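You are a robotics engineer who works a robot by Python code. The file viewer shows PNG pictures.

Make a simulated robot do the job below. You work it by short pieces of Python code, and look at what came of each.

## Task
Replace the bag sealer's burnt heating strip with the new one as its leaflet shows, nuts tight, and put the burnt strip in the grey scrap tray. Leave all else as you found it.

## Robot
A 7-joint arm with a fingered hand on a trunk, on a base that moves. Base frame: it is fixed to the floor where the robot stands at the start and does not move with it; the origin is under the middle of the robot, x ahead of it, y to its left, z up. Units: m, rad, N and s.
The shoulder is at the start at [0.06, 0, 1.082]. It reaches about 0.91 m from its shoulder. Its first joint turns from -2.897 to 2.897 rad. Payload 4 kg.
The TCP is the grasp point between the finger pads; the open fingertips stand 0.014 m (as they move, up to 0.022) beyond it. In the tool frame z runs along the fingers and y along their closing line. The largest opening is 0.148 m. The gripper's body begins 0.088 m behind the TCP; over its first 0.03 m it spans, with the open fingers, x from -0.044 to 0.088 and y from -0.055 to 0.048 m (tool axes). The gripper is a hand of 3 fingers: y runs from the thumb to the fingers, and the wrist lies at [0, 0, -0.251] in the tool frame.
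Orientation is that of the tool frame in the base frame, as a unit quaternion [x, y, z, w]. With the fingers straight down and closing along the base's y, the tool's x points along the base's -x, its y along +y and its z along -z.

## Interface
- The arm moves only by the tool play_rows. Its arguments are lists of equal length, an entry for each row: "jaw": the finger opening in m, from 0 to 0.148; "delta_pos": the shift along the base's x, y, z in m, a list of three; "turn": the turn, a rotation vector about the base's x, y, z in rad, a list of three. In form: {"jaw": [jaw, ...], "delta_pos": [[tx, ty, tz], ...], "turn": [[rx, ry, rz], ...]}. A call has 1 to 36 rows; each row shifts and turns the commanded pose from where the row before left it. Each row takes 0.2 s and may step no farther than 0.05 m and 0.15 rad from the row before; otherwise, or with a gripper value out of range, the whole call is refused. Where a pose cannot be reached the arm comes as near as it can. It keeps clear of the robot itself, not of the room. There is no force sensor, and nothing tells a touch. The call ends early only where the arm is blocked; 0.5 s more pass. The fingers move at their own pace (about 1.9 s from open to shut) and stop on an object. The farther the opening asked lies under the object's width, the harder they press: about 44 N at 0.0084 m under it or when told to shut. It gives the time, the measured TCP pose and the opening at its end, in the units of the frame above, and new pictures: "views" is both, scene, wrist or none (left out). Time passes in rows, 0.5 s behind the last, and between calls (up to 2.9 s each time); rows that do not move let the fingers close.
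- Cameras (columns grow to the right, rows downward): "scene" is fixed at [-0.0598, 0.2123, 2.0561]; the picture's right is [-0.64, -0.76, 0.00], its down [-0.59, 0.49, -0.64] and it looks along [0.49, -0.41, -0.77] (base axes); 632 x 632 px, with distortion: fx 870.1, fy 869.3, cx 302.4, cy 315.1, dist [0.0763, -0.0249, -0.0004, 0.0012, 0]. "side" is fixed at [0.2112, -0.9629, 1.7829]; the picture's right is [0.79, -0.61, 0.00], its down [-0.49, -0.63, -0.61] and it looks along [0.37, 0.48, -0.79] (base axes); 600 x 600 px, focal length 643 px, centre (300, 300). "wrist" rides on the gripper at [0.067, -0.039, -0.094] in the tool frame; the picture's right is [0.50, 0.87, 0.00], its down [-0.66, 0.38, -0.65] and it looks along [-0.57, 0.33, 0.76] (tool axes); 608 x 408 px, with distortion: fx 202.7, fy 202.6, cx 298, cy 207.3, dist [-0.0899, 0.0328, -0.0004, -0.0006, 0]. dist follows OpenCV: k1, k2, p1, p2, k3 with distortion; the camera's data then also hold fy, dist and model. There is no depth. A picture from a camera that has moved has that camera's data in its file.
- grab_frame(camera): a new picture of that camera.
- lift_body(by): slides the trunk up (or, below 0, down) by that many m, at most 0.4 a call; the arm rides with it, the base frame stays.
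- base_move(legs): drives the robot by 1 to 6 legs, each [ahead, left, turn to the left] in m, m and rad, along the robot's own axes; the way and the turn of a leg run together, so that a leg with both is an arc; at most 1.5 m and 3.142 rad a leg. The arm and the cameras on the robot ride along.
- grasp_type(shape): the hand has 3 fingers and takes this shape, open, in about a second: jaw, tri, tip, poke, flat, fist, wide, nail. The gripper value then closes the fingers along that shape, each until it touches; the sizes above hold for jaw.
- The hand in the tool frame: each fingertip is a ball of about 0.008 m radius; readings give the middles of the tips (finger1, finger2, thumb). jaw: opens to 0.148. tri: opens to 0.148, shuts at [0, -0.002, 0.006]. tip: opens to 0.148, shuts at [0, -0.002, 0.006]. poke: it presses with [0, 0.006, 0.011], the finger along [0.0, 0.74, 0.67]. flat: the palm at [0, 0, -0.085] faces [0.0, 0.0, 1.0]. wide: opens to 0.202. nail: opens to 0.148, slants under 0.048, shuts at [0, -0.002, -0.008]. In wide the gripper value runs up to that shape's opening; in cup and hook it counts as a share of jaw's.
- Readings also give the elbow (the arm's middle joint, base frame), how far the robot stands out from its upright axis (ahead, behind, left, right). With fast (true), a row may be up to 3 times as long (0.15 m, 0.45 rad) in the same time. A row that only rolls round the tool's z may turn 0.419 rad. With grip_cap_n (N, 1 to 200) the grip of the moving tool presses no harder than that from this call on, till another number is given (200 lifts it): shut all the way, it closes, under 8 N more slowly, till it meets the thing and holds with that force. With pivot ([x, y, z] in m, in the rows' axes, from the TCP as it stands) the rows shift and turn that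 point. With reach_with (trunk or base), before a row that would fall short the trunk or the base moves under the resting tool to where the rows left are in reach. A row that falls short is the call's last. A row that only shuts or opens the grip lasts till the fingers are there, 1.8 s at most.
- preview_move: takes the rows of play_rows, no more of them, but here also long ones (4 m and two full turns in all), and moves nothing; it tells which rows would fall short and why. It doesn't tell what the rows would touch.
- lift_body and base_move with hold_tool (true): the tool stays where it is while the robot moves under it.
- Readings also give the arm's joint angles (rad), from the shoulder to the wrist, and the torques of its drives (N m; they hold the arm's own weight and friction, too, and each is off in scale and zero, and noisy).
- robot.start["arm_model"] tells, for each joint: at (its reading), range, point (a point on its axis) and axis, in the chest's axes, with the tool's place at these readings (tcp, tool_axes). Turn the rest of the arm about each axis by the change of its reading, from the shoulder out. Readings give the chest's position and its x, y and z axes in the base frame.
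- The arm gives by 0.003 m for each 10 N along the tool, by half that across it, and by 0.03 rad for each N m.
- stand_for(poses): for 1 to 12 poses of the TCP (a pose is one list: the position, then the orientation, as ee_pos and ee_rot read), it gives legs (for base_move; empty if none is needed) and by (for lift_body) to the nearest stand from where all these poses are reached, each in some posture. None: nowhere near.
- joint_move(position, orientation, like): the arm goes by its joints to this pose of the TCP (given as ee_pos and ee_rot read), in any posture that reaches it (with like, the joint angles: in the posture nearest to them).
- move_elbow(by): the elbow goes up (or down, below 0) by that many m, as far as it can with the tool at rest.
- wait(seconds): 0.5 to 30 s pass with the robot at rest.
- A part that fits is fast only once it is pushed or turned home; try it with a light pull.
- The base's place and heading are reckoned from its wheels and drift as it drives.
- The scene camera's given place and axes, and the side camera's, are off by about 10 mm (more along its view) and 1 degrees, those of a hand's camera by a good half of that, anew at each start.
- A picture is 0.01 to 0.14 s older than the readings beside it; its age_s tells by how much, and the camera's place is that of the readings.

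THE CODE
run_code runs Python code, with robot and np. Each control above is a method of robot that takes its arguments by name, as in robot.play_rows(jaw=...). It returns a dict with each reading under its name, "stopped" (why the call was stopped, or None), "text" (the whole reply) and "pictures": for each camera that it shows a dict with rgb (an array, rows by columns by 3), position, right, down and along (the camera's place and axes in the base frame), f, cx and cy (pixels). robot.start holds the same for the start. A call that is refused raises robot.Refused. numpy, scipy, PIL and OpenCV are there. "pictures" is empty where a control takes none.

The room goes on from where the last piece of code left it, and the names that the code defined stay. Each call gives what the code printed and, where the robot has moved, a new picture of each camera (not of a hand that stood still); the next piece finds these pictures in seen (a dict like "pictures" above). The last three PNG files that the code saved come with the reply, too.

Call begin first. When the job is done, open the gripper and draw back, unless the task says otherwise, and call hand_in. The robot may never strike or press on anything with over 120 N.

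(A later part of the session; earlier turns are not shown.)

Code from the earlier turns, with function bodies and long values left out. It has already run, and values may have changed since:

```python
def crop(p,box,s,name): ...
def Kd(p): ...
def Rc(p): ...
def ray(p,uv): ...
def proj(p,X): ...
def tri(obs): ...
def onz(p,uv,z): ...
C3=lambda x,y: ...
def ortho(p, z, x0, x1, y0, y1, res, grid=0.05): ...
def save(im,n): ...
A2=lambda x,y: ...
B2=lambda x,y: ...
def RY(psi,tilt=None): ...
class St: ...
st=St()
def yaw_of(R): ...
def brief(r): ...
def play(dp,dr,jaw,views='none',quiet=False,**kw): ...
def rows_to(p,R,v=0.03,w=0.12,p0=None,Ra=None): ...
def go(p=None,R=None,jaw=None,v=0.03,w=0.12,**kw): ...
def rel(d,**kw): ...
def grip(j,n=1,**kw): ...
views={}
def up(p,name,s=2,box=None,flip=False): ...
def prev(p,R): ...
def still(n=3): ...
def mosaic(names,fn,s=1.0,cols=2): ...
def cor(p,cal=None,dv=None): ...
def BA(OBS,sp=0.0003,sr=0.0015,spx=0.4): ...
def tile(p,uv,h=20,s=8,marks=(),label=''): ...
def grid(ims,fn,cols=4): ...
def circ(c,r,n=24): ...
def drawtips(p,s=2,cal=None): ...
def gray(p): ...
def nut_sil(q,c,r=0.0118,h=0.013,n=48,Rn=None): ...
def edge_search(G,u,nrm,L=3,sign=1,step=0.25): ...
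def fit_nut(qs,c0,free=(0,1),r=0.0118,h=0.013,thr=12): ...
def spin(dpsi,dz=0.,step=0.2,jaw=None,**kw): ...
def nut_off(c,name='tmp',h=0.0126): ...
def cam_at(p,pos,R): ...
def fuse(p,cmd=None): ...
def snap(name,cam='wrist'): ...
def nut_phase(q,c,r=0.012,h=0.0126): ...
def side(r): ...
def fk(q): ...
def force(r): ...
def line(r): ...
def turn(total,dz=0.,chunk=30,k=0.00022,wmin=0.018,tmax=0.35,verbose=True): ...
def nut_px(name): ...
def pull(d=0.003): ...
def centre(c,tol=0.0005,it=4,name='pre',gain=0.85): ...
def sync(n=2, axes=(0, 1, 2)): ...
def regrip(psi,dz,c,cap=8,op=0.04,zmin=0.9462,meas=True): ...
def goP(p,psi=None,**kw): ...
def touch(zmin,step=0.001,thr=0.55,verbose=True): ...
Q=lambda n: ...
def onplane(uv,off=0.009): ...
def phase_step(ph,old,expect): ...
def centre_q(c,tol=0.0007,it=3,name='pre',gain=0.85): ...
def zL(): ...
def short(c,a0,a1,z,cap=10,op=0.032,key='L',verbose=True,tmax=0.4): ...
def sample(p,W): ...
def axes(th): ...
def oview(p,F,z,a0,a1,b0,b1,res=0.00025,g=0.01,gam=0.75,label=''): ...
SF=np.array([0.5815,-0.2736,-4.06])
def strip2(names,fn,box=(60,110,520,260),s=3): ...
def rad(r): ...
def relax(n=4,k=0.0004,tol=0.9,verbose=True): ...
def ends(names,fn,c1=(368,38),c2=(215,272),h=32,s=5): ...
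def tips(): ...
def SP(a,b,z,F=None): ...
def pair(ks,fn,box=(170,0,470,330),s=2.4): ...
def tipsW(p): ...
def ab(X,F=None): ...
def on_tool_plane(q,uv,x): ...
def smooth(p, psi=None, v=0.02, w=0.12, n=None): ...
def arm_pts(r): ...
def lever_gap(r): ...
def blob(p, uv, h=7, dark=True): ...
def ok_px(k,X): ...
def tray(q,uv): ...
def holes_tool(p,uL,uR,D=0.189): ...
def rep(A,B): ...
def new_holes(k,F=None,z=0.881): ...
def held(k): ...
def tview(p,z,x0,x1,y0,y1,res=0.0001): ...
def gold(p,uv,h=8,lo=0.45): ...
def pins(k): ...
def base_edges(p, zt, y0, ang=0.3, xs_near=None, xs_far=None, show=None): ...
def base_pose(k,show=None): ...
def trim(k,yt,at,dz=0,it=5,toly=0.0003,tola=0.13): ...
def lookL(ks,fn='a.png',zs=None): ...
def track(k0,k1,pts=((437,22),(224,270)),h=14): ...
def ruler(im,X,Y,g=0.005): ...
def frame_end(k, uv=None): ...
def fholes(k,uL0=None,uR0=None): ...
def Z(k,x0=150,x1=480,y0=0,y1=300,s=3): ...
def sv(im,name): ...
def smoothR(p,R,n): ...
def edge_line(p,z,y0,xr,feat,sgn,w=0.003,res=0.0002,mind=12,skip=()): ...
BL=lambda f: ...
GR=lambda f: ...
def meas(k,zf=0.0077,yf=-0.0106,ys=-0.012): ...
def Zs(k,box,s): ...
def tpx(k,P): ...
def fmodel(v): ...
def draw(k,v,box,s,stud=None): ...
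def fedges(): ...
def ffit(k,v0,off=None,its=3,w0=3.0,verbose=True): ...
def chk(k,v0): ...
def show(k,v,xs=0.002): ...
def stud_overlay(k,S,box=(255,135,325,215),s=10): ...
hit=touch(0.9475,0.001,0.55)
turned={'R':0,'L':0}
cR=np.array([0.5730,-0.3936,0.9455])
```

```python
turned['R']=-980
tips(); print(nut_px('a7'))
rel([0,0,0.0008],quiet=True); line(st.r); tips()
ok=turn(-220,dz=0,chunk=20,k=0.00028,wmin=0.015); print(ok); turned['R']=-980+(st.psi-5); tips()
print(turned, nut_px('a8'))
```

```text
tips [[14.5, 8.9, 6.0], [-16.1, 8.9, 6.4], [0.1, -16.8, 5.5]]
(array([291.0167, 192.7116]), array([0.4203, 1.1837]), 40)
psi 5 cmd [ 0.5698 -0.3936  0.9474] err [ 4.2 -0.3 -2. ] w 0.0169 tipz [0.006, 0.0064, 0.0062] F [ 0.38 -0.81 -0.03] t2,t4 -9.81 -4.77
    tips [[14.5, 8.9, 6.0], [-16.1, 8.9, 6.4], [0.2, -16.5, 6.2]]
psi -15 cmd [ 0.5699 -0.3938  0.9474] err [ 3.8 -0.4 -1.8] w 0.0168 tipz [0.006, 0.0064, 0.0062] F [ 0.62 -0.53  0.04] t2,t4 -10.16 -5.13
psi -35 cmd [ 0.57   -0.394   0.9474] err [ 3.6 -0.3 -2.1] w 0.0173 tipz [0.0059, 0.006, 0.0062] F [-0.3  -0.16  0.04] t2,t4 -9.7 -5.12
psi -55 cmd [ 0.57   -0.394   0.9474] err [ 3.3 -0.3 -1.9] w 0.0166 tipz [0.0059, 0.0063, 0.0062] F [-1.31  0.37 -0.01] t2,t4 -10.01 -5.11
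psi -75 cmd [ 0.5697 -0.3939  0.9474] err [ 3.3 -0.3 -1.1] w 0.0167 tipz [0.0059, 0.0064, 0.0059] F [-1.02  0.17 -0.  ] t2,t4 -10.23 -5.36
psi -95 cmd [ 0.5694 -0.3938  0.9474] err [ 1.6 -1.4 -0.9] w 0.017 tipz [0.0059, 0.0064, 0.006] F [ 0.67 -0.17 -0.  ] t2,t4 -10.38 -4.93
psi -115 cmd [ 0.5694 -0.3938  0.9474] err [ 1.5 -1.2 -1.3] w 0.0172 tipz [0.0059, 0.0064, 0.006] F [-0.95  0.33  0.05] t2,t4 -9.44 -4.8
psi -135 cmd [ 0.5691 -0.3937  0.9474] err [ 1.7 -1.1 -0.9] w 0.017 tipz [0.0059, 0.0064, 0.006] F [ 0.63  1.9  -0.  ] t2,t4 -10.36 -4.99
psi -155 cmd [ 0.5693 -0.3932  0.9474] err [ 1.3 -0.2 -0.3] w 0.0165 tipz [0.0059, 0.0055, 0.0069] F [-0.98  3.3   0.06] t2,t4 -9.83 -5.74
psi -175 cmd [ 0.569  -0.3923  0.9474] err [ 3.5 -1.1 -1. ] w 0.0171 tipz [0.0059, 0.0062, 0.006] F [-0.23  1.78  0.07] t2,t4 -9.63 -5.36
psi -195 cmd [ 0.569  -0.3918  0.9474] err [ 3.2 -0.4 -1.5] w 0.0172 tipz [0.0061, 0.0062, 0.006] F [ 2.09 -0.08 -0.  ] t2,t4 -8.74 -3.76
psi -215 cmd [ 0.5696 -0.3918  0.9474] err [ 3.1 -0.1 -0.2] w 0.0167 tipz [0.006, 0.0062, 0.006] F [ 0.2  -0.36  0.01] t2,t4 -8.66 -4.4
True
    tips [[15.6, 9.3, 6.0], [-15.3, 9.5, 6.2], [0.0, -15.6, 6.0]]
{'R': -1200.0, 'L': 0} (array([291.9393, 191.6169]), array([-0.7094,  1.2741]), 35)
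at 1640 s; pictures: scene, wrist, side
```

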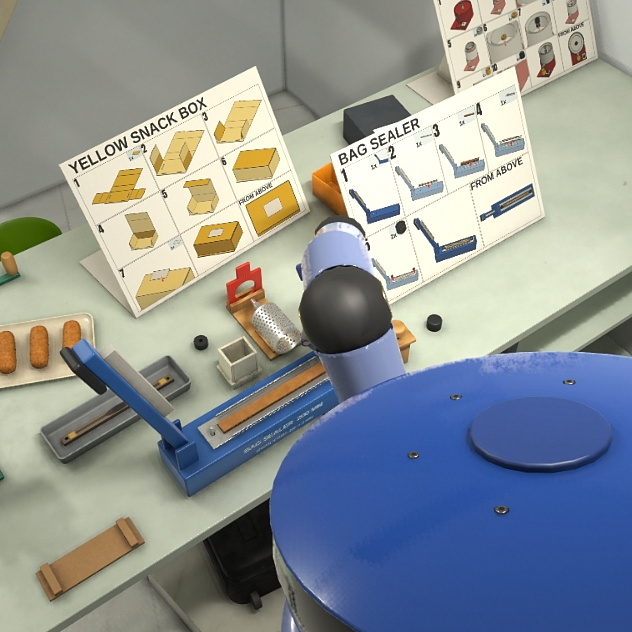

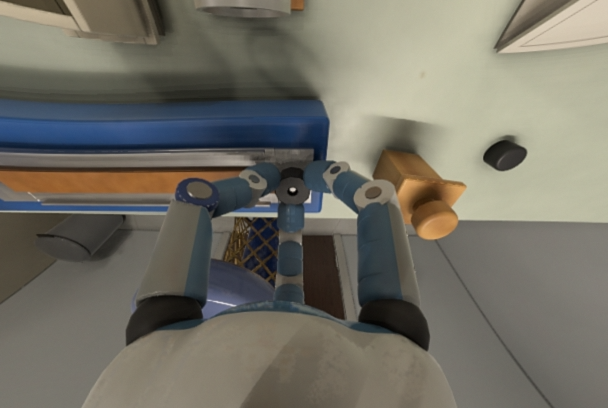

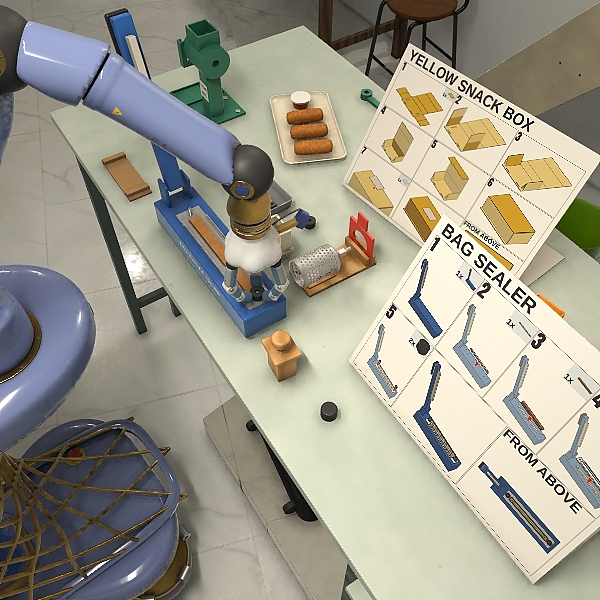

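```python
cR[2]=0.9428
def regrip2(psi,z,c,cap=12,op=0.036):
    grip(op,1,quiet=True,grip_cap_n=cap)
    ph0=nut_phase(cor(snap('u2')),c)
    go([st.p[0],st.p[1],c[2]+0.022],v=0.012,quiet=True)
    sync(2); go([c[0],c[1],c[2]+0.022],quiet=True); qa=cor(snap('ha')); big=abs(psi-st.psi)>100
    if abs(psi-st.psi)>0.01: spin(psi-st.psi,step=0.2)
    sync(2); qb=cor(snap('hb'))
    if big:
        x,m,n=fit_nut([qa,qb],c,free=(0,1,2),r=0.012,h=0.0126); print('  two-view nut',x[:3],'res %.2f'%m,n)
    centre_q(c,tol=0.0015)
    go([st.p[0],st.p[1],z+0.003],v=0.006,quiet=True); sync(2,(2,)); go([st.p[0],st.p[1],z],quiet=True)
    centre(c); ph1=nut_phase(cor(views['pre']),c); print('  phase before/after lift',ph0,ph1); st.ph=ph1[0]
    grip(0.0,1,quiet=True,grip_cap_n=cap); line(st.r)
    if not 0.015<st.r['grip_width']<0.0245 or np.hypot(*force(st.r)[:2])>5: raise RuntimeError('bad grip')
regrip2(25,0.9464,cR)
ok=turn(-240,dz=0,chunk=12,k=0.00025,wmin=0.014,tmax=0.2); print(ok,st.psi); turned['R']+=st.psi-25; tips()
print(turned, nut_px('a9'))
```

```text
two-view nut [ 0.5726 -0.3933  0.9425] res 0.17 98
  centred: off [-0.35  0.08] nut [ 0.5725 -0.3935  0.9428] cmd [ 0.5729 -0.393   0.9464]
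  phase before/after lift (np.float64(1.2), np.float64(0.14)) (np.float64(1.4), np.float64(0.18))
psi 25 cmd [ 0.5729 -0.393   0.9464] err [ 0.5 -0.4 -1.2] w 0.0219 tipz [0.0051, 0.005, 0.0046] F [-0.18  0.4  -0.  ] t2,t4 -9.32 -4.52
psi 13 cmd [ 0.5729 -0.393   0.9464] err [ 0.7 -0.3 -1.1] w 0.0219 tipz [0.0051, 0.005, 0.0046] F [-0.65  0.17  0.05] t2,t4 -9.71 -4.62
psi 1 cmd [ 0.5729 -0.393   0.9464] err [ 0.7 -0.3 -1.1] w 0.0219 tipz [0.0051, 0.005, 0.0046] F [-0.73 -0.02  0.06] t2,t4 -9.65 -4.73
psi -11 cmd [ 0.5729 -0.393   0.9464] err [ 0.8 -0.3 -1.1] w 0.0219 tipz [0.0051, 0.005, 0.0046] F [-0.37  0.41  0.02] t2,t4 -9.51 -4.84
psi -23 cmd [ 0.5729 -0.393   0.9464] err [ 0.8 -0.3 -1.1] w 0.0218 tipz [0.0051, 0.005, 0.0046] F [-0.01  0.43  0.07] t2,t4 -9.42 -4.89
psi -35 cmd [ 0.5729 -0.393   0.9464] err [ 0.2 -0.4 -0.6] w 0.0214 tipz [0.0051, 0.0053, 0.0046] F [ 0.21  1.71 -0.02] t2,t4 -11.17 -5.49
psi -47 cmd [ 0.5729 -0.3926  0.9464] err [ 0.2 -1.  -0.8] w 0.0214 tipz [0.0051, 0.0053, 0.0046] F [1.27 2.57 0.05] t2,t4 -10.48 -5.46
psi -59 cmd [ 0.5732 -0.3919  0.9464] err [-0.1 -1.2 -0.8] w 0.0213 tipz [0.0045, 0.0053, 0.0046] F [ 1.92 -1.28  0.05] t2,t4 -10.11 -4.49
psi -71 cmd [ 0.5737 -0.3922  0.9464] err [-0.2 -1.2 -0.5] w 0.0201 tipz [0.0045, 0.0053, 0.0054] F [ 0.42 -0.29  0.07] t2,t4 -10.11 -5.08
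psi -83 cmd [ 0.5737 -0.3922  0.9464] err [-0.1 -1.6 -0.4] w 0.0199 tipz [0.0045, 0.0053, 0.0054] F [-0.14  0.44  0.09] t2,t4 -10.17 -5.38
psi -95 cmd [ 0.5737 -0.3922  0.9464] err [-0.1 -1.8  0.3] w 0.0194 tipz [0.0054, 0.0047, 0.0054] F [-2.53 -2.15  0.03] t2,t4 -10.37 -5.78
psi -107 cmd [ 0.5731 -0.3928  0.9464] err [ 0.1 -1.2  0.2] w 0.0203 tipz [0.0048, 0.0048, 0.0054] F [ 0.49 -1.62  0.05] t2,t4 -10.2 -5.24
psi -119 cmd [ 0.5732 -0.3932  0.9464] err [ 0.1 -1.2  0. ] w 0.0208 tipz [0.0048, 0.0048, 0.0054] F [-0.81 -0.78  0.06] t2,t4 -10.21 -5.39
psi -131 cmd [ 0.573  -0.3934  0.9464] err [ 0.3 -0.6  0.6] w 0.0207 tipz [0.0048, 0.0048, 0.0054] F [-1.41  0.26  0.05] t2,t4 -10.51 -5.36
psi -143 cmd [ 0.5726 -0.3933  0.9464] err [ 2.  -0.5  0.3] w 0.0206 tipz [0.0048, 0.0054, 0.0054] F [ 0.52 -2.3   0.07] t2,t4 -9.81 -4.48
psi -155 cmd [ 0.5728 -0.3939  0.9464] err [ 1.7 -0.1  0.3] w 0.0206 tipz [0.0052, 0.0054, 0.0054] F [-1.52 -0.61  0.08] t2,t4 -10.06 -5.61
psi -167 cmd [ 0.5724 -0.394   0.9464] err [ 2.  -0.1  0.5] w 0.0206 tipz [0.0048, 0.0045, 0.0054] F [-2.42  0.13  0.05] t2,t4 -10.44 -6.18
psi -179 cmd [ 0.5718 -0.394   0.9464] err [ 2.4 -0.1  0.6] w 0.0207 tipz [0.0048, 0.0045, 0.0054] F [-2.45  0.32  0.09] t2,t4 -10.95 -6.09
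psi -191 cmd [ 0.5712 -0.3939  0.9464] err [ 0.9  0.3 -1.7] w 0.0208 tipz [0.0053, 0.0045, 0.0054] F [-0.63  2.5   0.06] t2,t4 -10.22 -5.07
psi -203 cmd [ 0.571  -0.3933  0.9464] err [ 0.8 -0.  -1.6] w 0.0209 tipz [0.0051, 0.0045, 0.0054] F [-0.99  0.72  0.1 ] t2,t4 -10.03 -5.04
psi -215 cmd [ 0.5708 -0.3931  0.9464] err [ 0.8  0.  -1.7] w 0.0209 tipz [0.0051, 0.0045, 0.0054] F [-0.69  0.58  0.1 ] t2,t4 -9.51 -5.22
True -215.0
    tips [[16.2, 7.2, 5.1], [-15.2, 6.5, 4.5], [-0.4, -18.4, 5.4]]
{'R': -1440.0, 'L': 0} (array([288.3651, 190.6133]), array([-0.2077, -1.2283]), 33)
at 1669 s; pictures: scene, wrist, side
```

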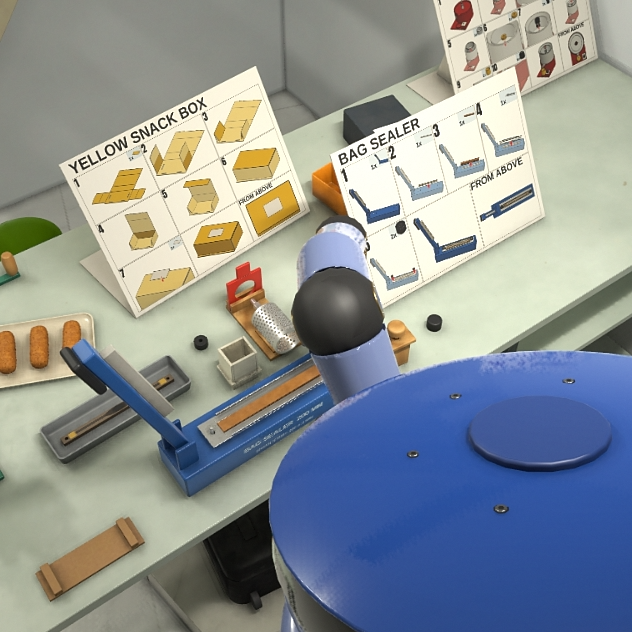

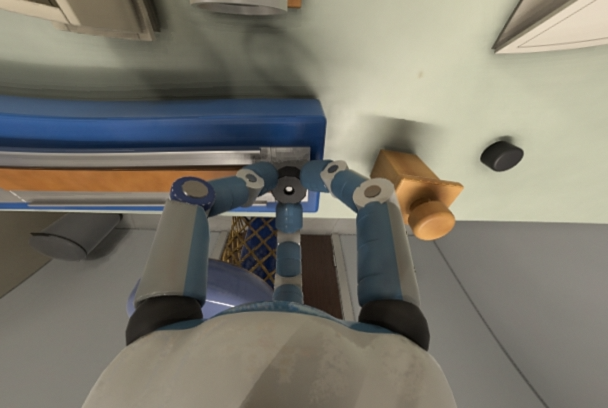

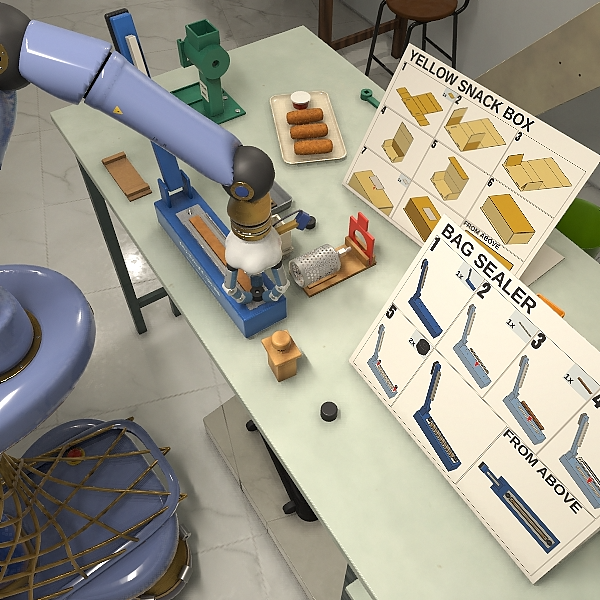

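```python
cR[2]=0.9417
regrip2(8,0.9440,cR,cap=14)
def stroke(c,a0,a1,z,cap=14,op=0.032,key='R',tmax=0.45,chunk=6,exp=0.5,first=False,verbose=True):
    if not first:
        goP([st.p[0],st.p[1],z],a0,v=0.006,jaw=op); centre_q(c)
        grip(0.0,1,quiet=True,grip_cap_n=cap)
    if not 0.014<st.r['grip_width']<0.0255 or np.hypot(*force(st.r)[:2])>6: line(st.r); raise RuntimeError('bad grip')
    T=[];ok=True
    while ok and abs(st.psi-a1)>0.01:
        ok=turn(np.sign(a1-st.psi)*min(chunk,abs(a1-st.psi)),chunk=99,wmin=0.014,tmax=tmax,verbose=False); T.append(round(float(force(st.r)[2]),2))
    F=force(st.r); rr=st.r; went=st.psi-a0; tp=(np.array(rr['fingertips'])*1000).round(1).tolist()
    grip(op,1,quiet=True); p=snap('u2'); ph,amp=nut_phase(cor(p),c); d=phase_step(ph,st.ph,went*exp); st.ph=ph; turned[key]+=d
    zerr=(p['raw'][0][2]+p['raw'][1][2])/2-st.p[2]; st.p[2]+=0.4*zerr
    if verbose: print('  hand %.0f nut %.1f (amp %.2f) total %.0f'%(went,d,amp,turned[key]),'T',T,'F',np.round(F[:2],1),'t4',rr['joint torques'][3],'zerr %.1f'%(zerr*1000),tp,c[:2])
    return d,T,ok
stroke(cR,8,-12,0.944,first=True)
for i in range(2): stroke(cR,8,-12,0.944)
```

```text
two-view nut [ 0.5724 -0.3928  0.941 ] res 0.18 99
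  centred: off [-0.1   1.18] nut [ 0.5731 -0.393   0.9417] cmd [ 0.5732 -0.3946  0.944 ]
  phase before/after lift (np.float64(2.4), np.float64(0.13)) (np.float64(5.6), np.float64(0.22))
psi 8 cmd [ 0.5732 -0.3946  0.944 ] err [ 0.4 -0.3  0.7] w 0.0181 tipz [0.0049, 0.0063, 0.0065] F [ 0.91 -0.72  0.03] t2,t4 -9.03 -3.91
  hand -20 nut -14.2 (amp 0.22) total -1454 T [0.06, 0.05, 0.03, 0.12] F [ 1.2 -1.9] t4 -3.64 zerr 0.4 [[16.0, 8.9, 4.4], [-15.8, 8.0, 5.5], [0.3, -14.7, 6.5]] [ 0.5726 -0.3932]
  hand -20 nut -11.8 (amp 0.21) total -1466 T [0.07, 0.11, 0.04, 0.08] F [-0.   0.9] t4 -4.83 zerr 0.4 [[14.7, 8.6, 6.6], [-14.3, 9.1, 5.8], [0.7, -17.6, 5.2]] [ 0.5725 -0.3929]
  hand -20 nut -13.0 (amp 0.19) total -1479 T [-0.01, 0.02, 0.08, 0.07] F [-1.1 -0.3] t4 -4.81 zerr 0.2 [[13.7, 7.4, 5.8], [-15.2, 10.9, 6.3], [0.3, -16.8, 5.7]] [ 0.5723 -0.393 ]
at 1701 s; pictures: scene, wrist, side
```

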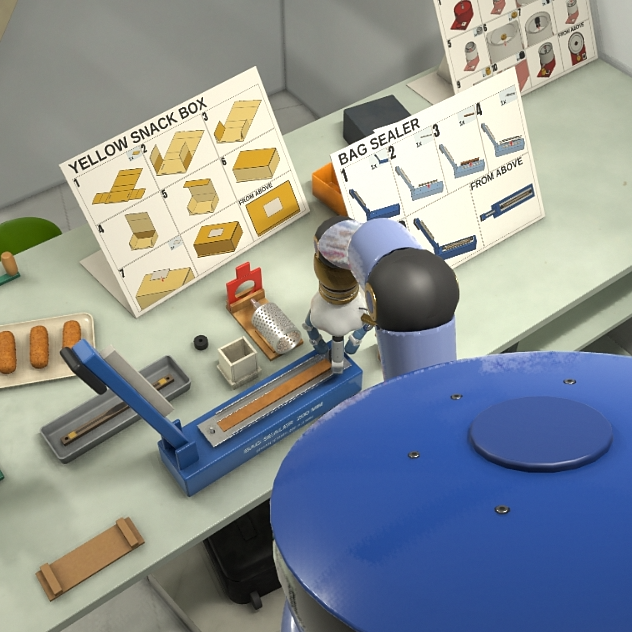

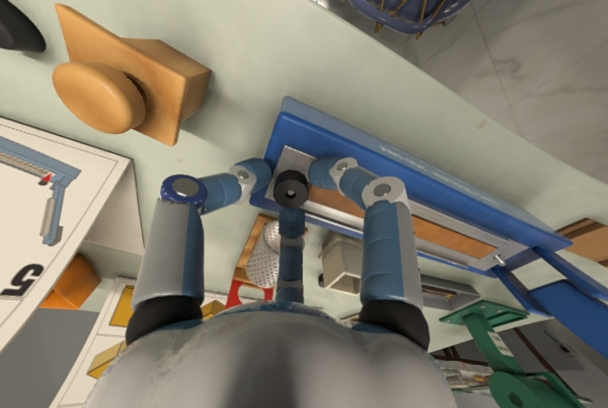

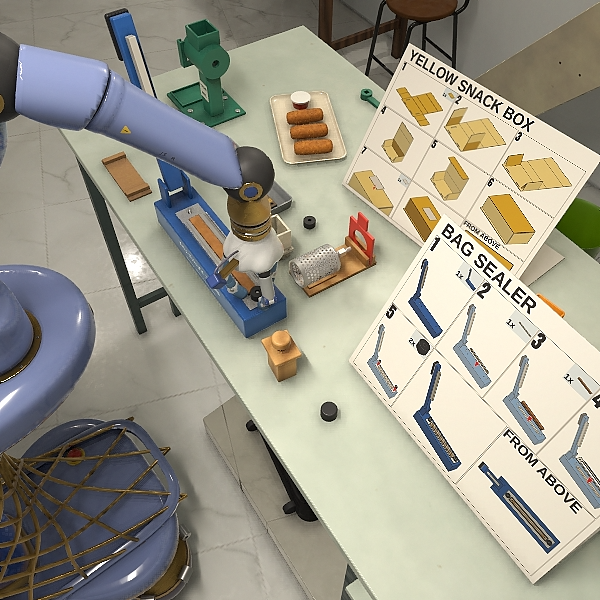

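```python
for i in range(8):
    d,T,ok=stroke(cR,10,-16,0.944,exp=0.5,tmax=0.35)
    if not ok or abs(d)<6 or max(T)>0.2: break
```

```text
hand -26 nut -19.1 (amp 0.19) total -1498 T [0.05, 0.04, 0.13, 0.08, 0.16] F [-0.8 -0.5] t4 -5.01 zerr 0.7 [[15.7, 8.5, 6.3], [-14.1, 9.0, 5.4], [-0.1, -15.9, 5.5]] [ 0.5726 -0.3929]
  hand -26 nut -20.9 (amp 0.15) total -1519 T [0.02, 0.1, 0.09, 0.13, 0.17] F [-0.7  0.5] t4 -4.81 zerr 0.1 [[16.0, 8.1, 5.8], [-14.0, 9.2, 5.5], [0.4, -15.9, 6.5]] [ 0.5726 -0.3928]
  hand -26 nut -17.4 (amp 0.16) total -1536 T [0.1, 0.05, 0.15, 0.16, 0.16] F [-0.5 -0.4] t4 -4.67 zerr 0.2 [[15.4, 7.8, 5.7], [-13.4, 9.3, 5.9], [-0.1, -17.5, 6.2]] [ 0.5726 -0.3926]
  hand -26 nut -18.9 (amp 0.21) total -1555 T [-0.01, 0.06, 0.11, 0.15, 0.17] F [-0.6  0.1] t4 -4.73 zerr -0.6 [[16.0, 8.0, 6.2], [-14.1, 9.6, 5.1], [-0.7, -16.7, 6.0]] [ 0.5725 -0.3925]
  hand -26 nut -16.3 (amp 0.21) total -1572 T [0.01, 0.04, 0.1, 0.16, 0.08] F [ 1.  -1.6] t4 -3.57 zerr 1.1 [[14.9, 7.1, 5.3], [-13.7, 8.7, 5.6], [-0.3, -17.0, 6.0]] [ 0.5725 -0.393 ]
  hand -26 nut -15.8 (amp 0.13) total -1587 T [0.07, 0.11, 0.14, 0.17, 0.17] F [-0.8  0.3] t4 -5.04 zerr -0.2 [[16.3, 7.9, 5.1], [-14.4, 9.2, 5.2], [0.7, -17.4, 4.3]] [ 0.5725 -0.3929]
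  hand -26 nut -17.2 (amp 0.15) total -1605 T [0.02, 0.11, 0.16, 0.12, 0.17] F [-0.7 -0.2] t4 -4.74 zerr -0.5 [[16.5, 9.3, 5.0], [-14.3, 8.5, 4.9], [0.0, -16.9, 5.0]] [ 0.5723 -0.3929]
  hand -26 nut -10.9 (amp 0.20) total -1616 T [0.03, 0.03, 0.12, 0.2, 0.18] F [-2.6 -1.3] t4 -4.82 zerr -0.1 [[14.5, 7.7, 4.9], [-13.6, 10.4, 4.1], [0.3, -16.5, 5.1]] [ 0.5721 -0.3927]
at 1759 s; pictures: scene, wrist, side
```

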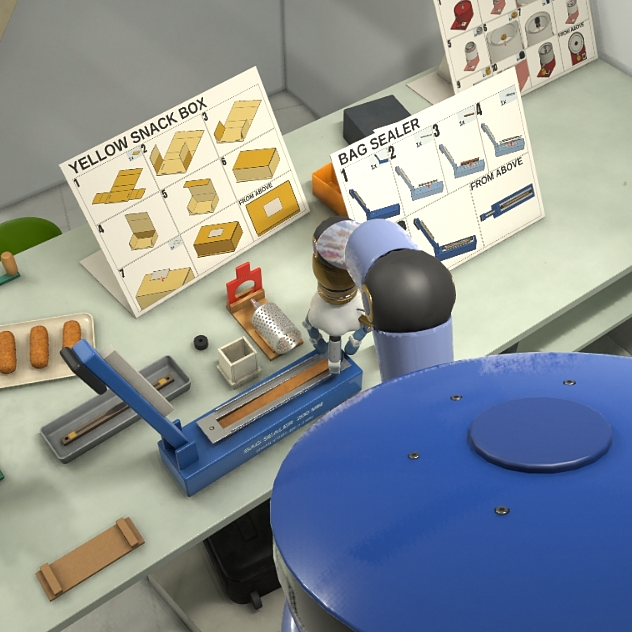

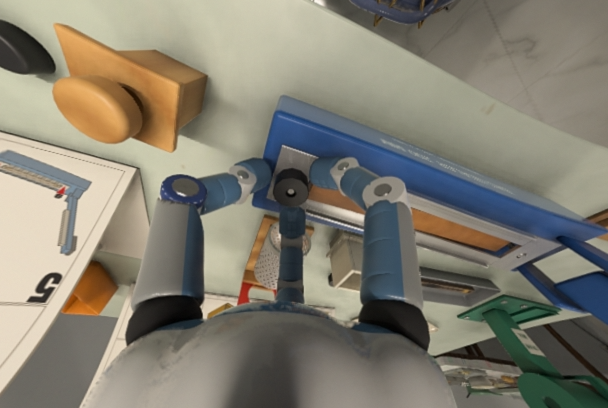

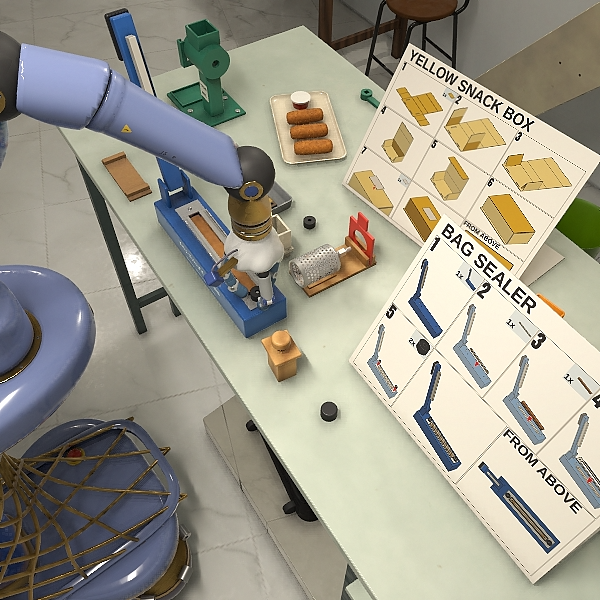

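```python
old_s,old_d=views['ms'],views['md']; views['ms0'],views['md0']=old_s,old_d
a=snap('ms','scene'); b=snap('md','side')
im=np.vstack([np.hstack([Zs('ms0',(180,390,270,460),8),Zs('ms',(180,390,270,460),8)]),np.hstack([Zs('md0',(155,180,245,250),8),Zs('md',(155,180,245,250),8)])])
save(im,'m1.png')
save(Zs('u2',(440,200,600,310),8),'m2.png')
```

```text
at 1759 s; pictures: m1.png, m2.png
```

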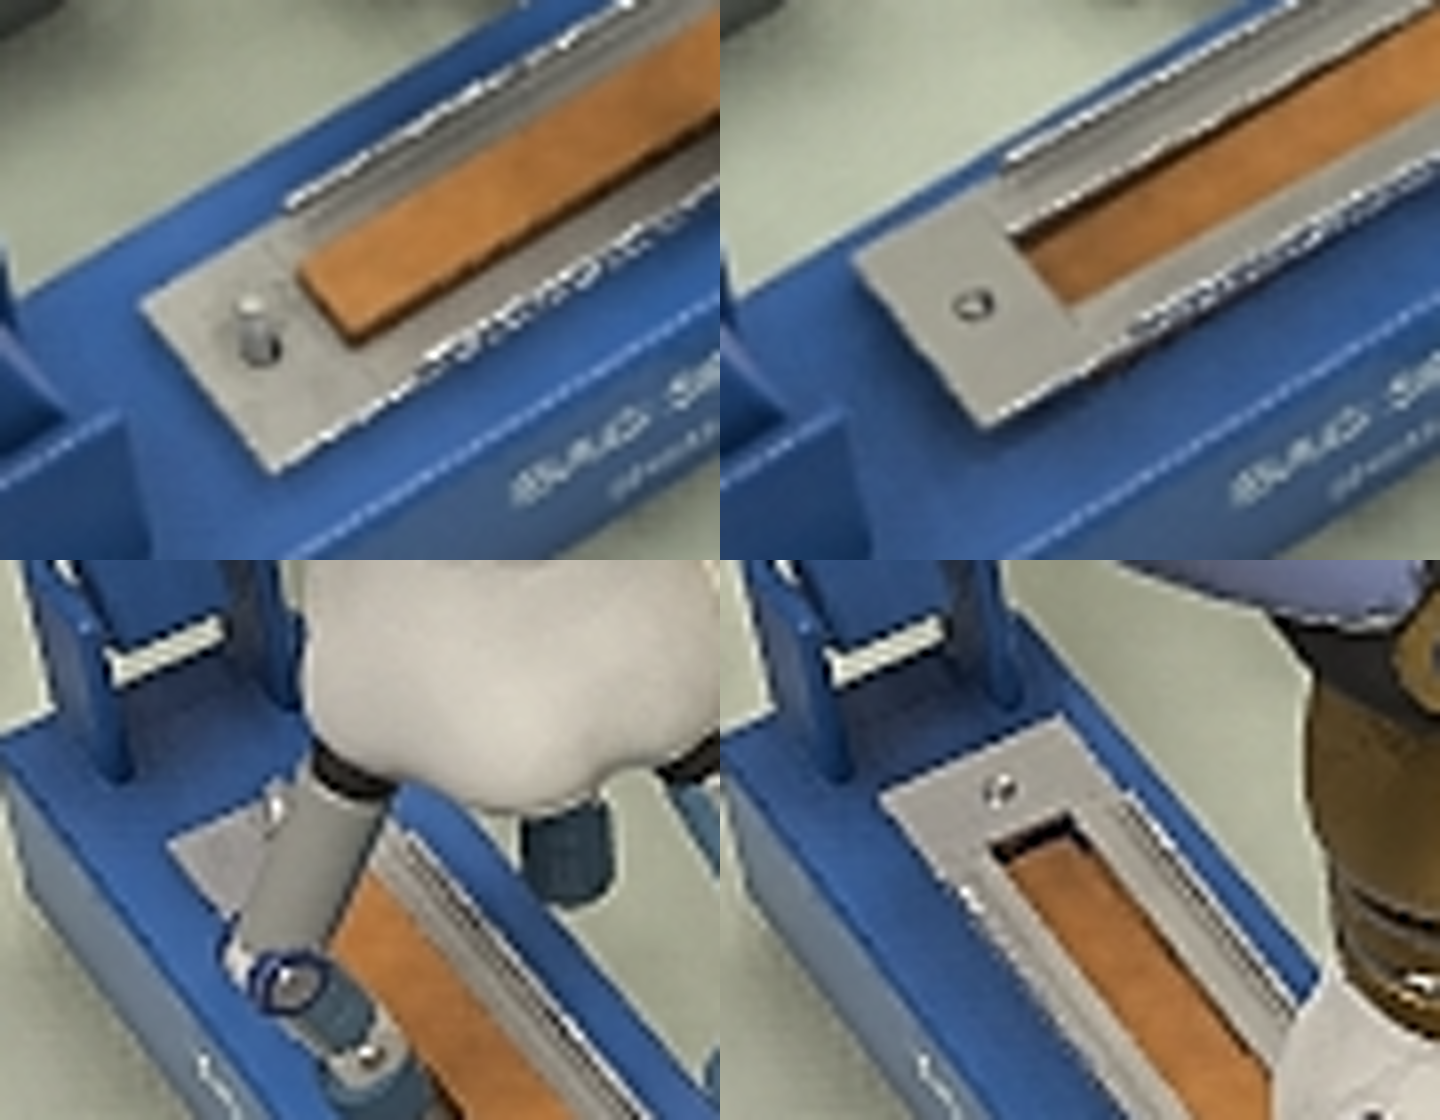

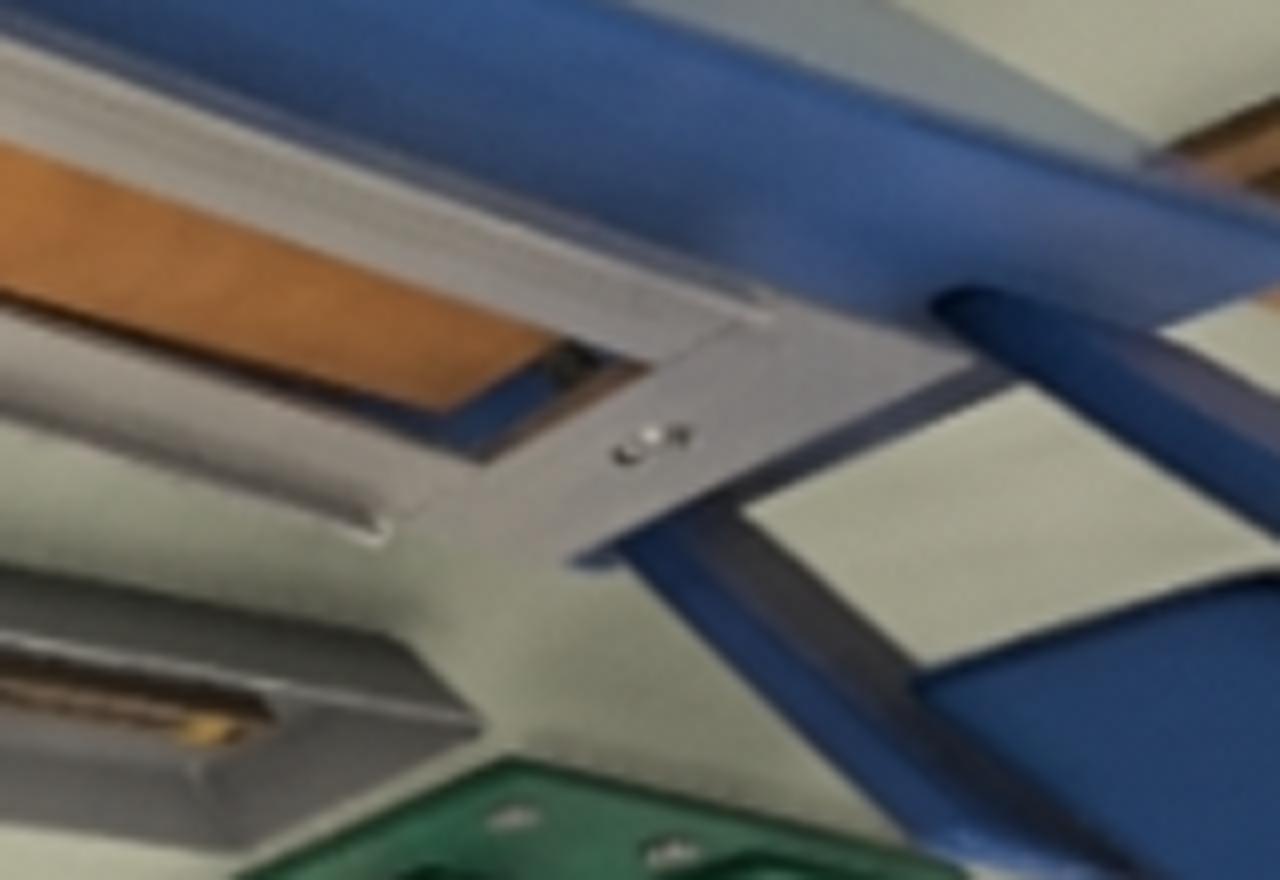

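```python
ims=[]
for i in range(4):
    d,T,ok=stroke(cR,-16,10,0.944,exp=0.7,tmax=0.35)
    snap('ms','scene'); ims.append(Zs('ms',(185,400,255,460),5))
save(np.hstack(ims),'m1.png')
```

```text
hand 26 nut 19.0 (amp 0.20) total -1597 T [-0.02, -0.09, -0.17, -0.12, -0.07] F [ 1.7 -0.6] t4 -4.09 zerr 0.3 [[13.8, 8.8, 6.6], [-14.9, 7.3, 5.5], [0.7, -17.7, 6.1]] [ 0.5722 -0.3929]
  hand 26 nut 20.5 (amp 0.22) total -1576 T [-0.05, -0.03, -0.11, -0.06, -0.12] F [-0.3  0.4] t4 -3.85 zerr -0.9 [[13.7, 7.8, 4.7], [-15.3, 8.7, 5.2], [0.3, -17.5, 6.4]] [ 0.5723 -0.393 ]
  hand 26 nut 24.7 (amp 0.20) total -1551 T [-0.08, -0.07, -0.08, -0.08, -0.05] F [-0.2  0.6] t4 -4.67 zerr 0.3 [[14.1, 9.2, 5.3], [-15.8, 9.3, 5.9], [0.9, -16.6, 6.1]] [ 0.5723 -0.393 ]
  hand 26 nut 24.0 (amp 0.20) total -1527 T [-0.0, -0.01, -0.05, -0.09, -0.03] F [0.4 0.4] t4 -3.87 zerr 0.4 [[14.5, 9.9, 5.2], [-14.7, 7.6, 5.2], [-0.1, -16.2, 6.5]] [ 0.5725 -0.3927]
at 1784 s; pictures: scene, wrist, side, m1.png
```

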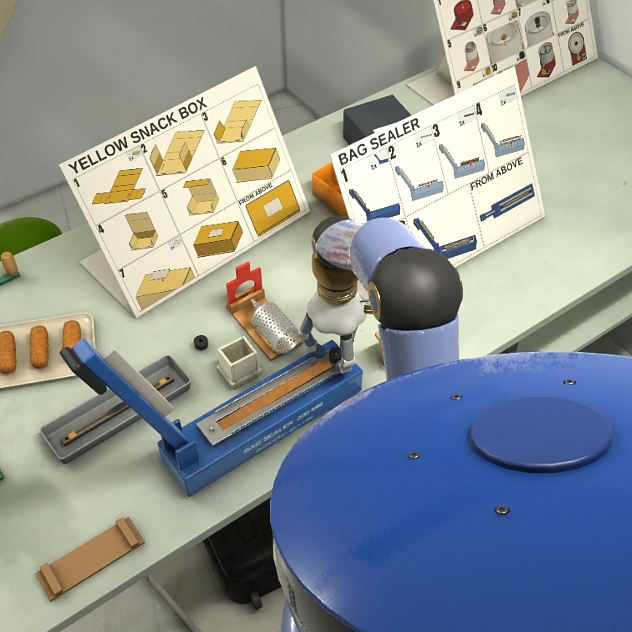

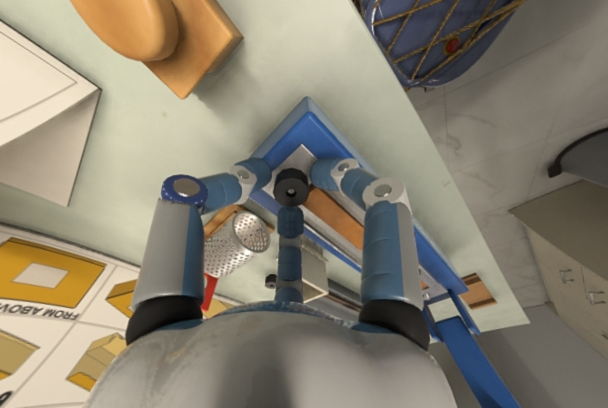

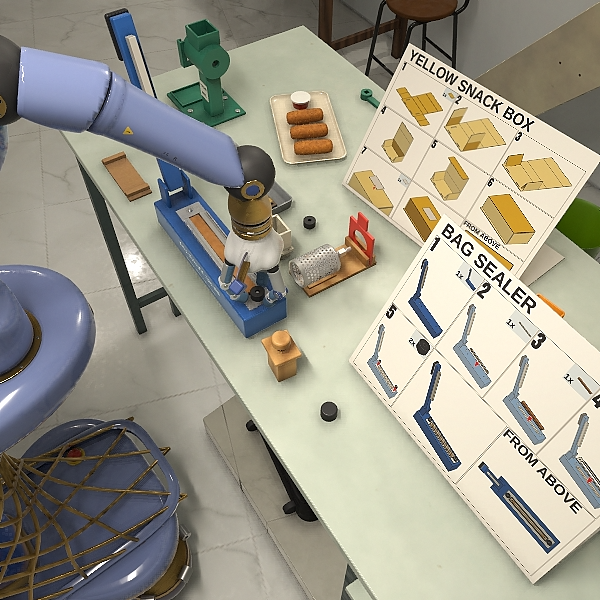

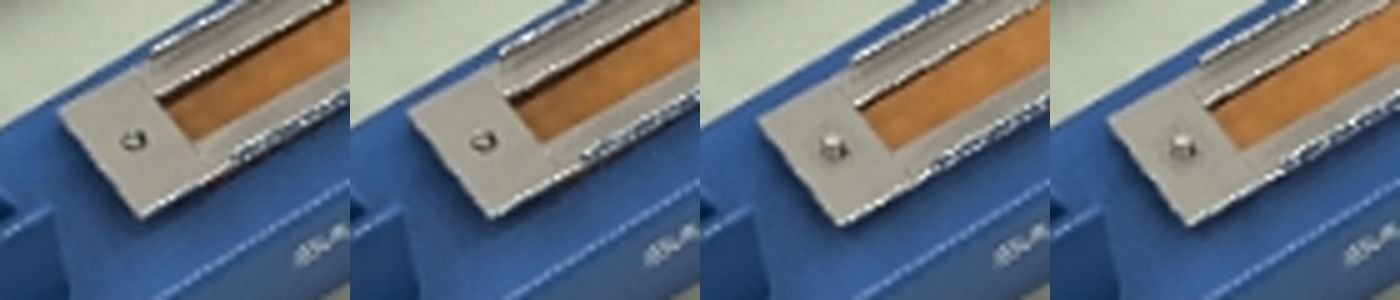

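```python
ims=[]
for i in range(4):
    d,T,ok=stroke(cR,-16,10,0.944,exp=0.85,tmax=0.35)
    snap('ms','scene'); ims.append(Zs('ms',(185,400,255,460),5))
save(np.hstack(ims),'m1.png')
```

```text
hand 26 nut 22.0 (amp 0.19) total -1505 T [-0.01, -0.1, -0.06, -0.08, -0.08] F [0.3 1.1] t4 -5.35 zerr 0.1 [[14.0, 9.3, 5.9], [-16.7, 9.8, 5.8], [-0.8, -16.1, 6.6]] [ 0.5726 -0.3932]
  hand 26 nut 27.3 (amp 0.18) total -1478 T [0.0, -0.05, -0.07, 0.0, 0.03] F [0.3 0.2] t4 -4.36 zerr 0.3 [[16.3, 8.8, 4.4], [-15.1, 9.0, 6.2], [0.6, -15.6, 4.9]] [ 0.5727 -0.3934]
  hand 26 nut 22.1 (amp 0.14) total -1456 T [-0.01, -0.02, -0.05, -0.06, -0.07] F [-0.7 -0.2] t4 -4.04 zerr -0.5 [[15.1, 8.4, 5.6], [-15.8, 7.1, 4.8], [-0.3, -17.4, 5.4]] [ 0.5726 -0.3932]
  hand 26 nut 22.8 (amp 0.22) total -1433 T [0.03, -0.01, 0.04, -0.04, 0.0] F [0.6 0.6] t4 -4.66 zerr 2.1 [[13.3, 8.2, 4.3], [-14.6, 8.8, 4.9], [-0.2, -18.7, 4.9]] [ 0.5726 -0.3931]
at 1815 s; pictures: scene, wrist, side, m1.png
```

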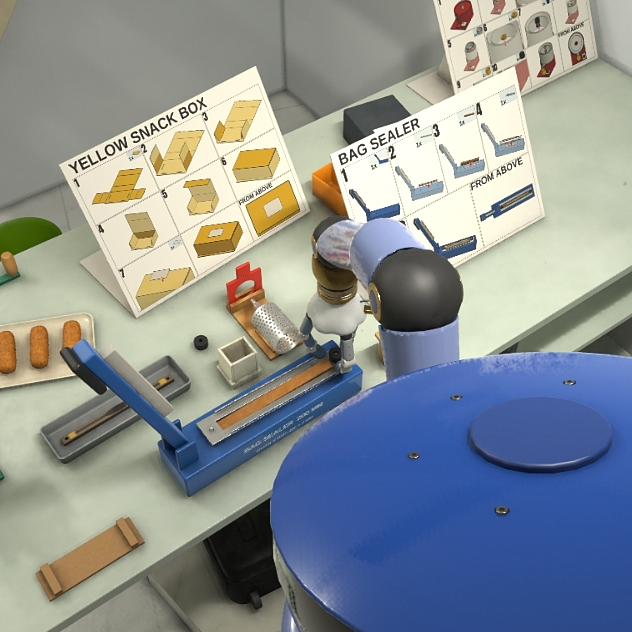

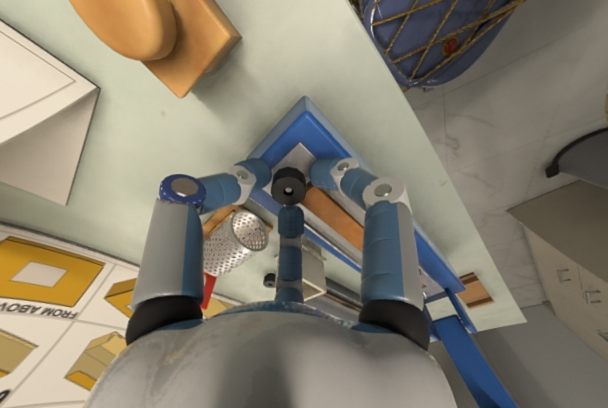

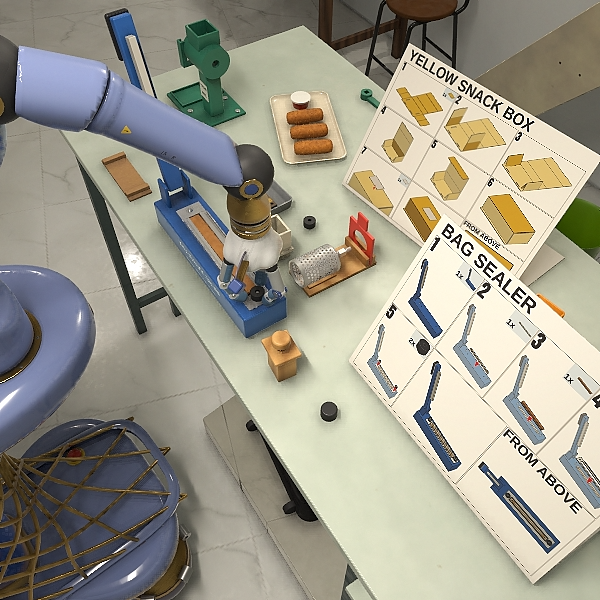

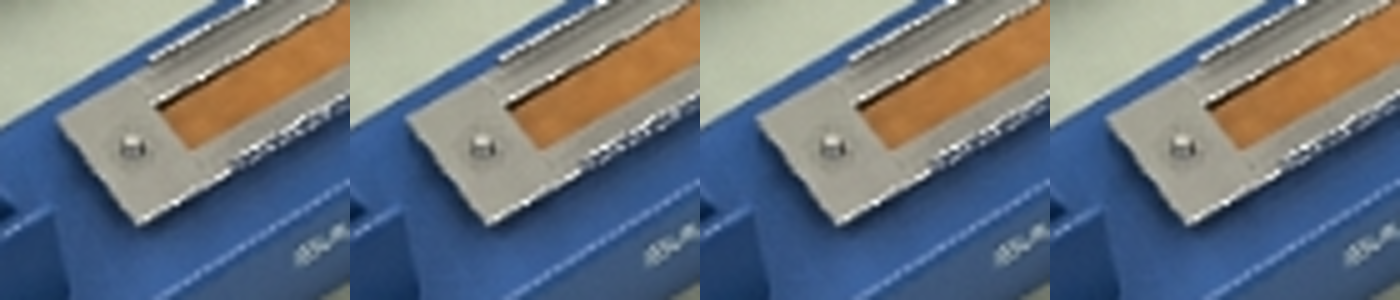

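```python
phR=st.ph
goP([st.p[0],st.p[1],0.975],v=0.012); grip(0.07,1,quiet=True)
goP([0.6005,-0.2735,0.9895],-30.15); sync(2); goP([0.6005,-0.2735,0.9895]); snap('n5')
goP([0.625,-0.205,0.965],-30.15); still(1); snap('n6')
ims=[oview(cor(views[k]),SF,z,-0.15,0.15,-0.05,0.05,0.00025,label=k) for k,z in (('n4',0.9235),('n5',0.9235))]
save(np.vstack(ims),'m1.png')
save(oview(cor(views['n6']),SF,0.93,0.04,0.15,-0.04,0.04,0.0001,g=0.005),'m2.png')
```

```text
at 1821 s; pictures: scene, wrist, side, m1.png, m2.png
```

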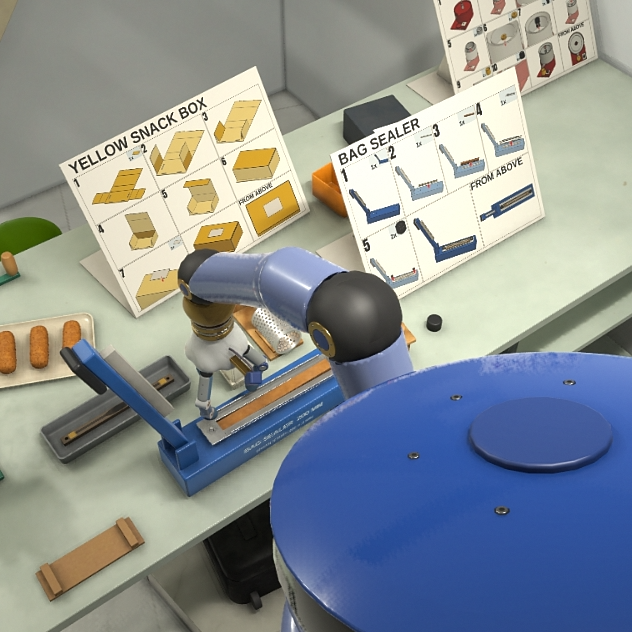

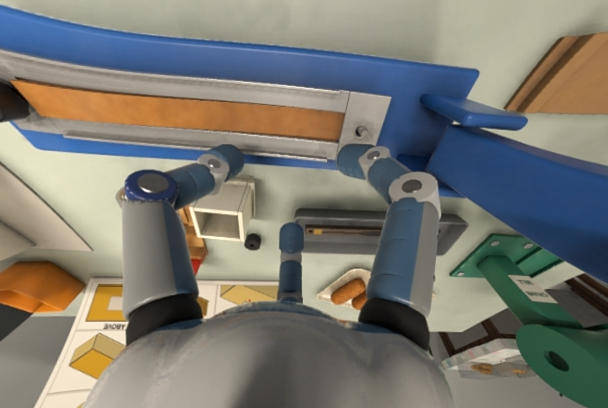

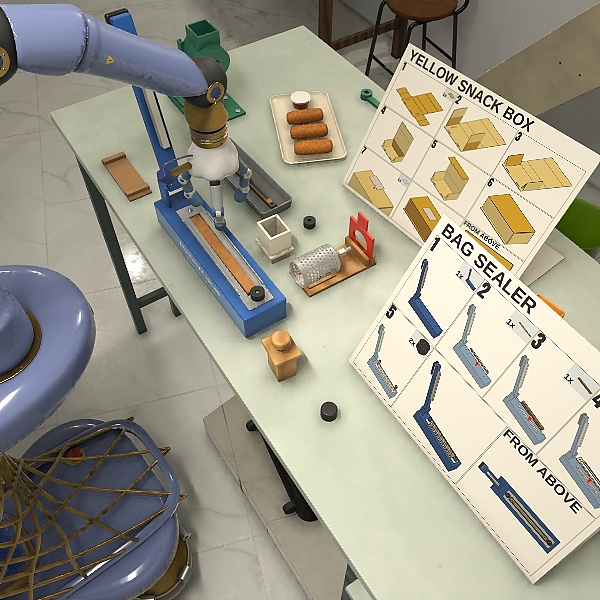

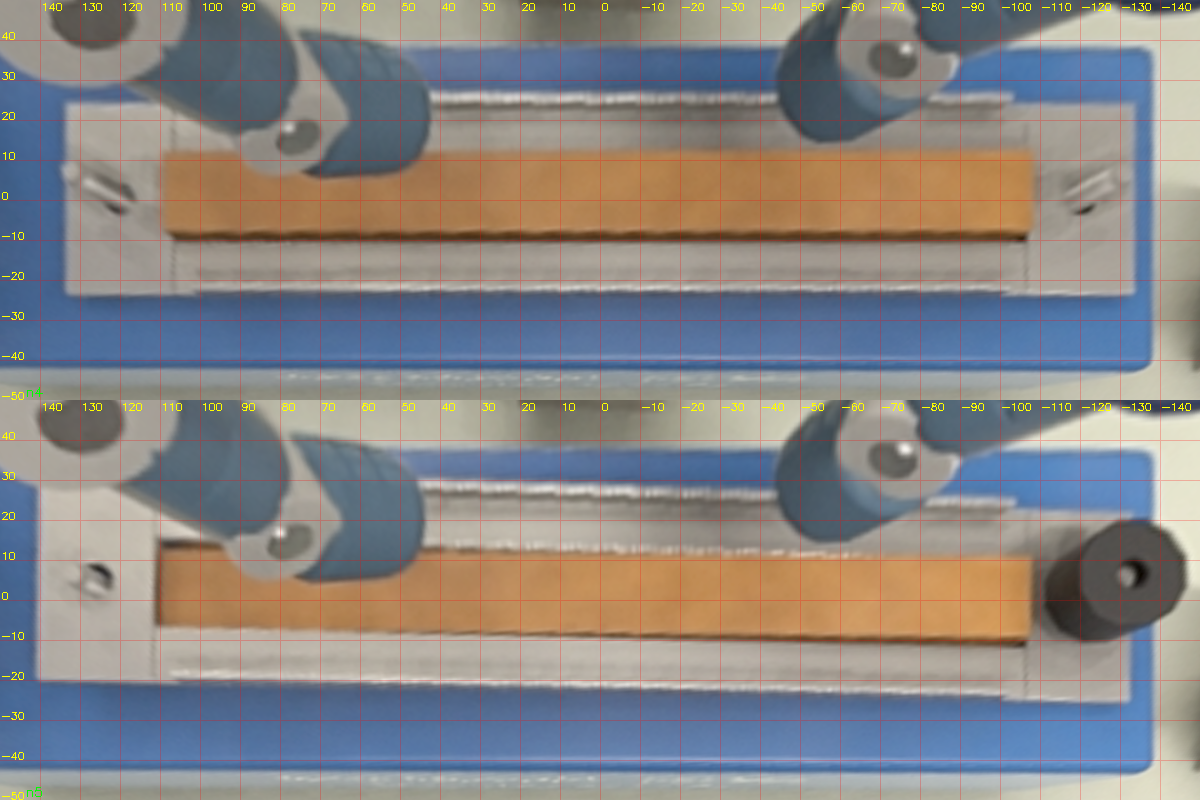

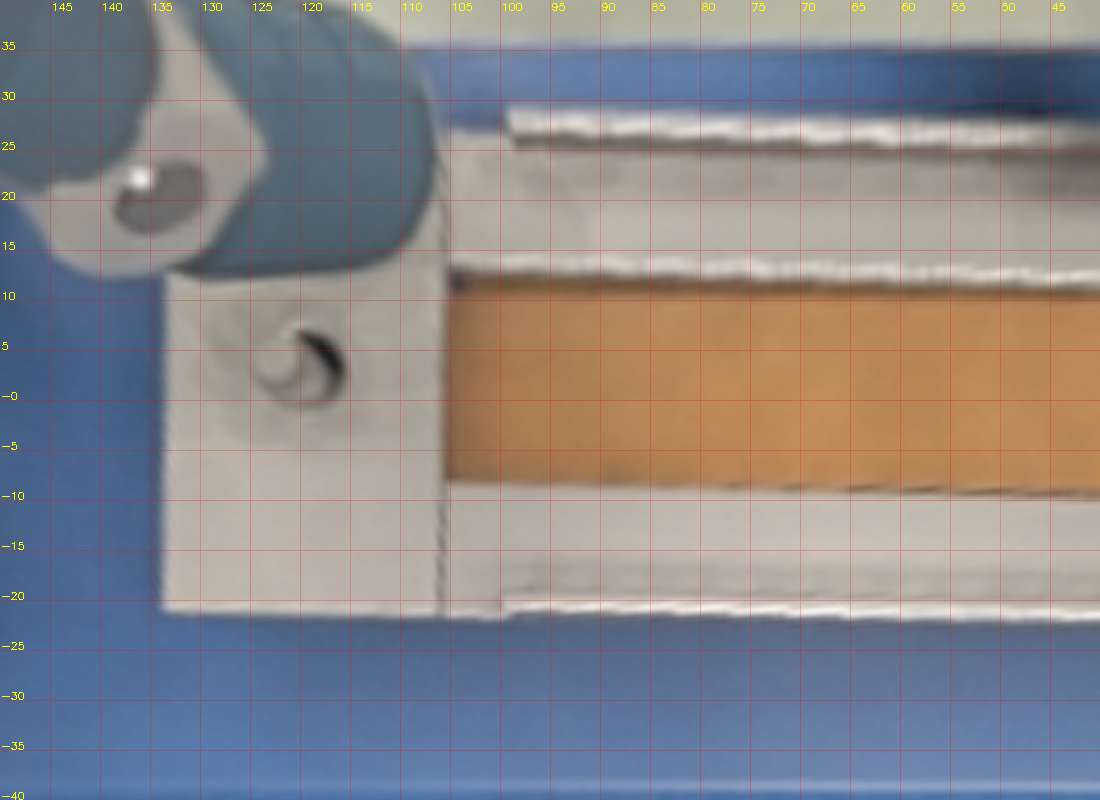

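```python
grip(0.095,1,quiet=True); tips()
f2=np.array(st.r['fingertips'][1]); r2=np.hypot(*f2[:2]); print(r2)
goP(SP(0.085,0.039-r2,0.96),-34.36); sync(2); goP(SP(0.085,0.039-r2,0.96))
print(np.round([ab(t,SF) for t in tipsW(st.r)],4) if True else '')
hit=False
goP([st.p[0],st.p[1],0.948],v=0.004); hit=touch(0.9395,0.002,0.7); print(hit)
print(np.round([ab(t,SF) for t in tipsW(st.r)],4))
snap('n7'); save(oview(cor(views['n7']),SF,0.93,0.04,0.15,-0.04,0.05,0.0001,g=0.005),'m2.png')
```

```text
tips [[48.0, 27.0, 6.1], [-48.6, 27.4, 5.9], [0.0, -54.9, 6.3]]
0.055791755663359435
Traceback (most recent call last):
  File "code189", line 4, in <module>
    print(np.round([ab(t,SF) for t in tipsW(st.r)],4) if True else '')
                                      ~~~~~^^^^^^
  File "code89", line 2, in tipsW
    return np.array([p['ee_pos']+p['ee_R'].apply(t) for t in p['tips']])
                                                             ~^^^^^^^^
KeyError: 'tips'
at 1824 s; pictures: scene, wrist, side
```

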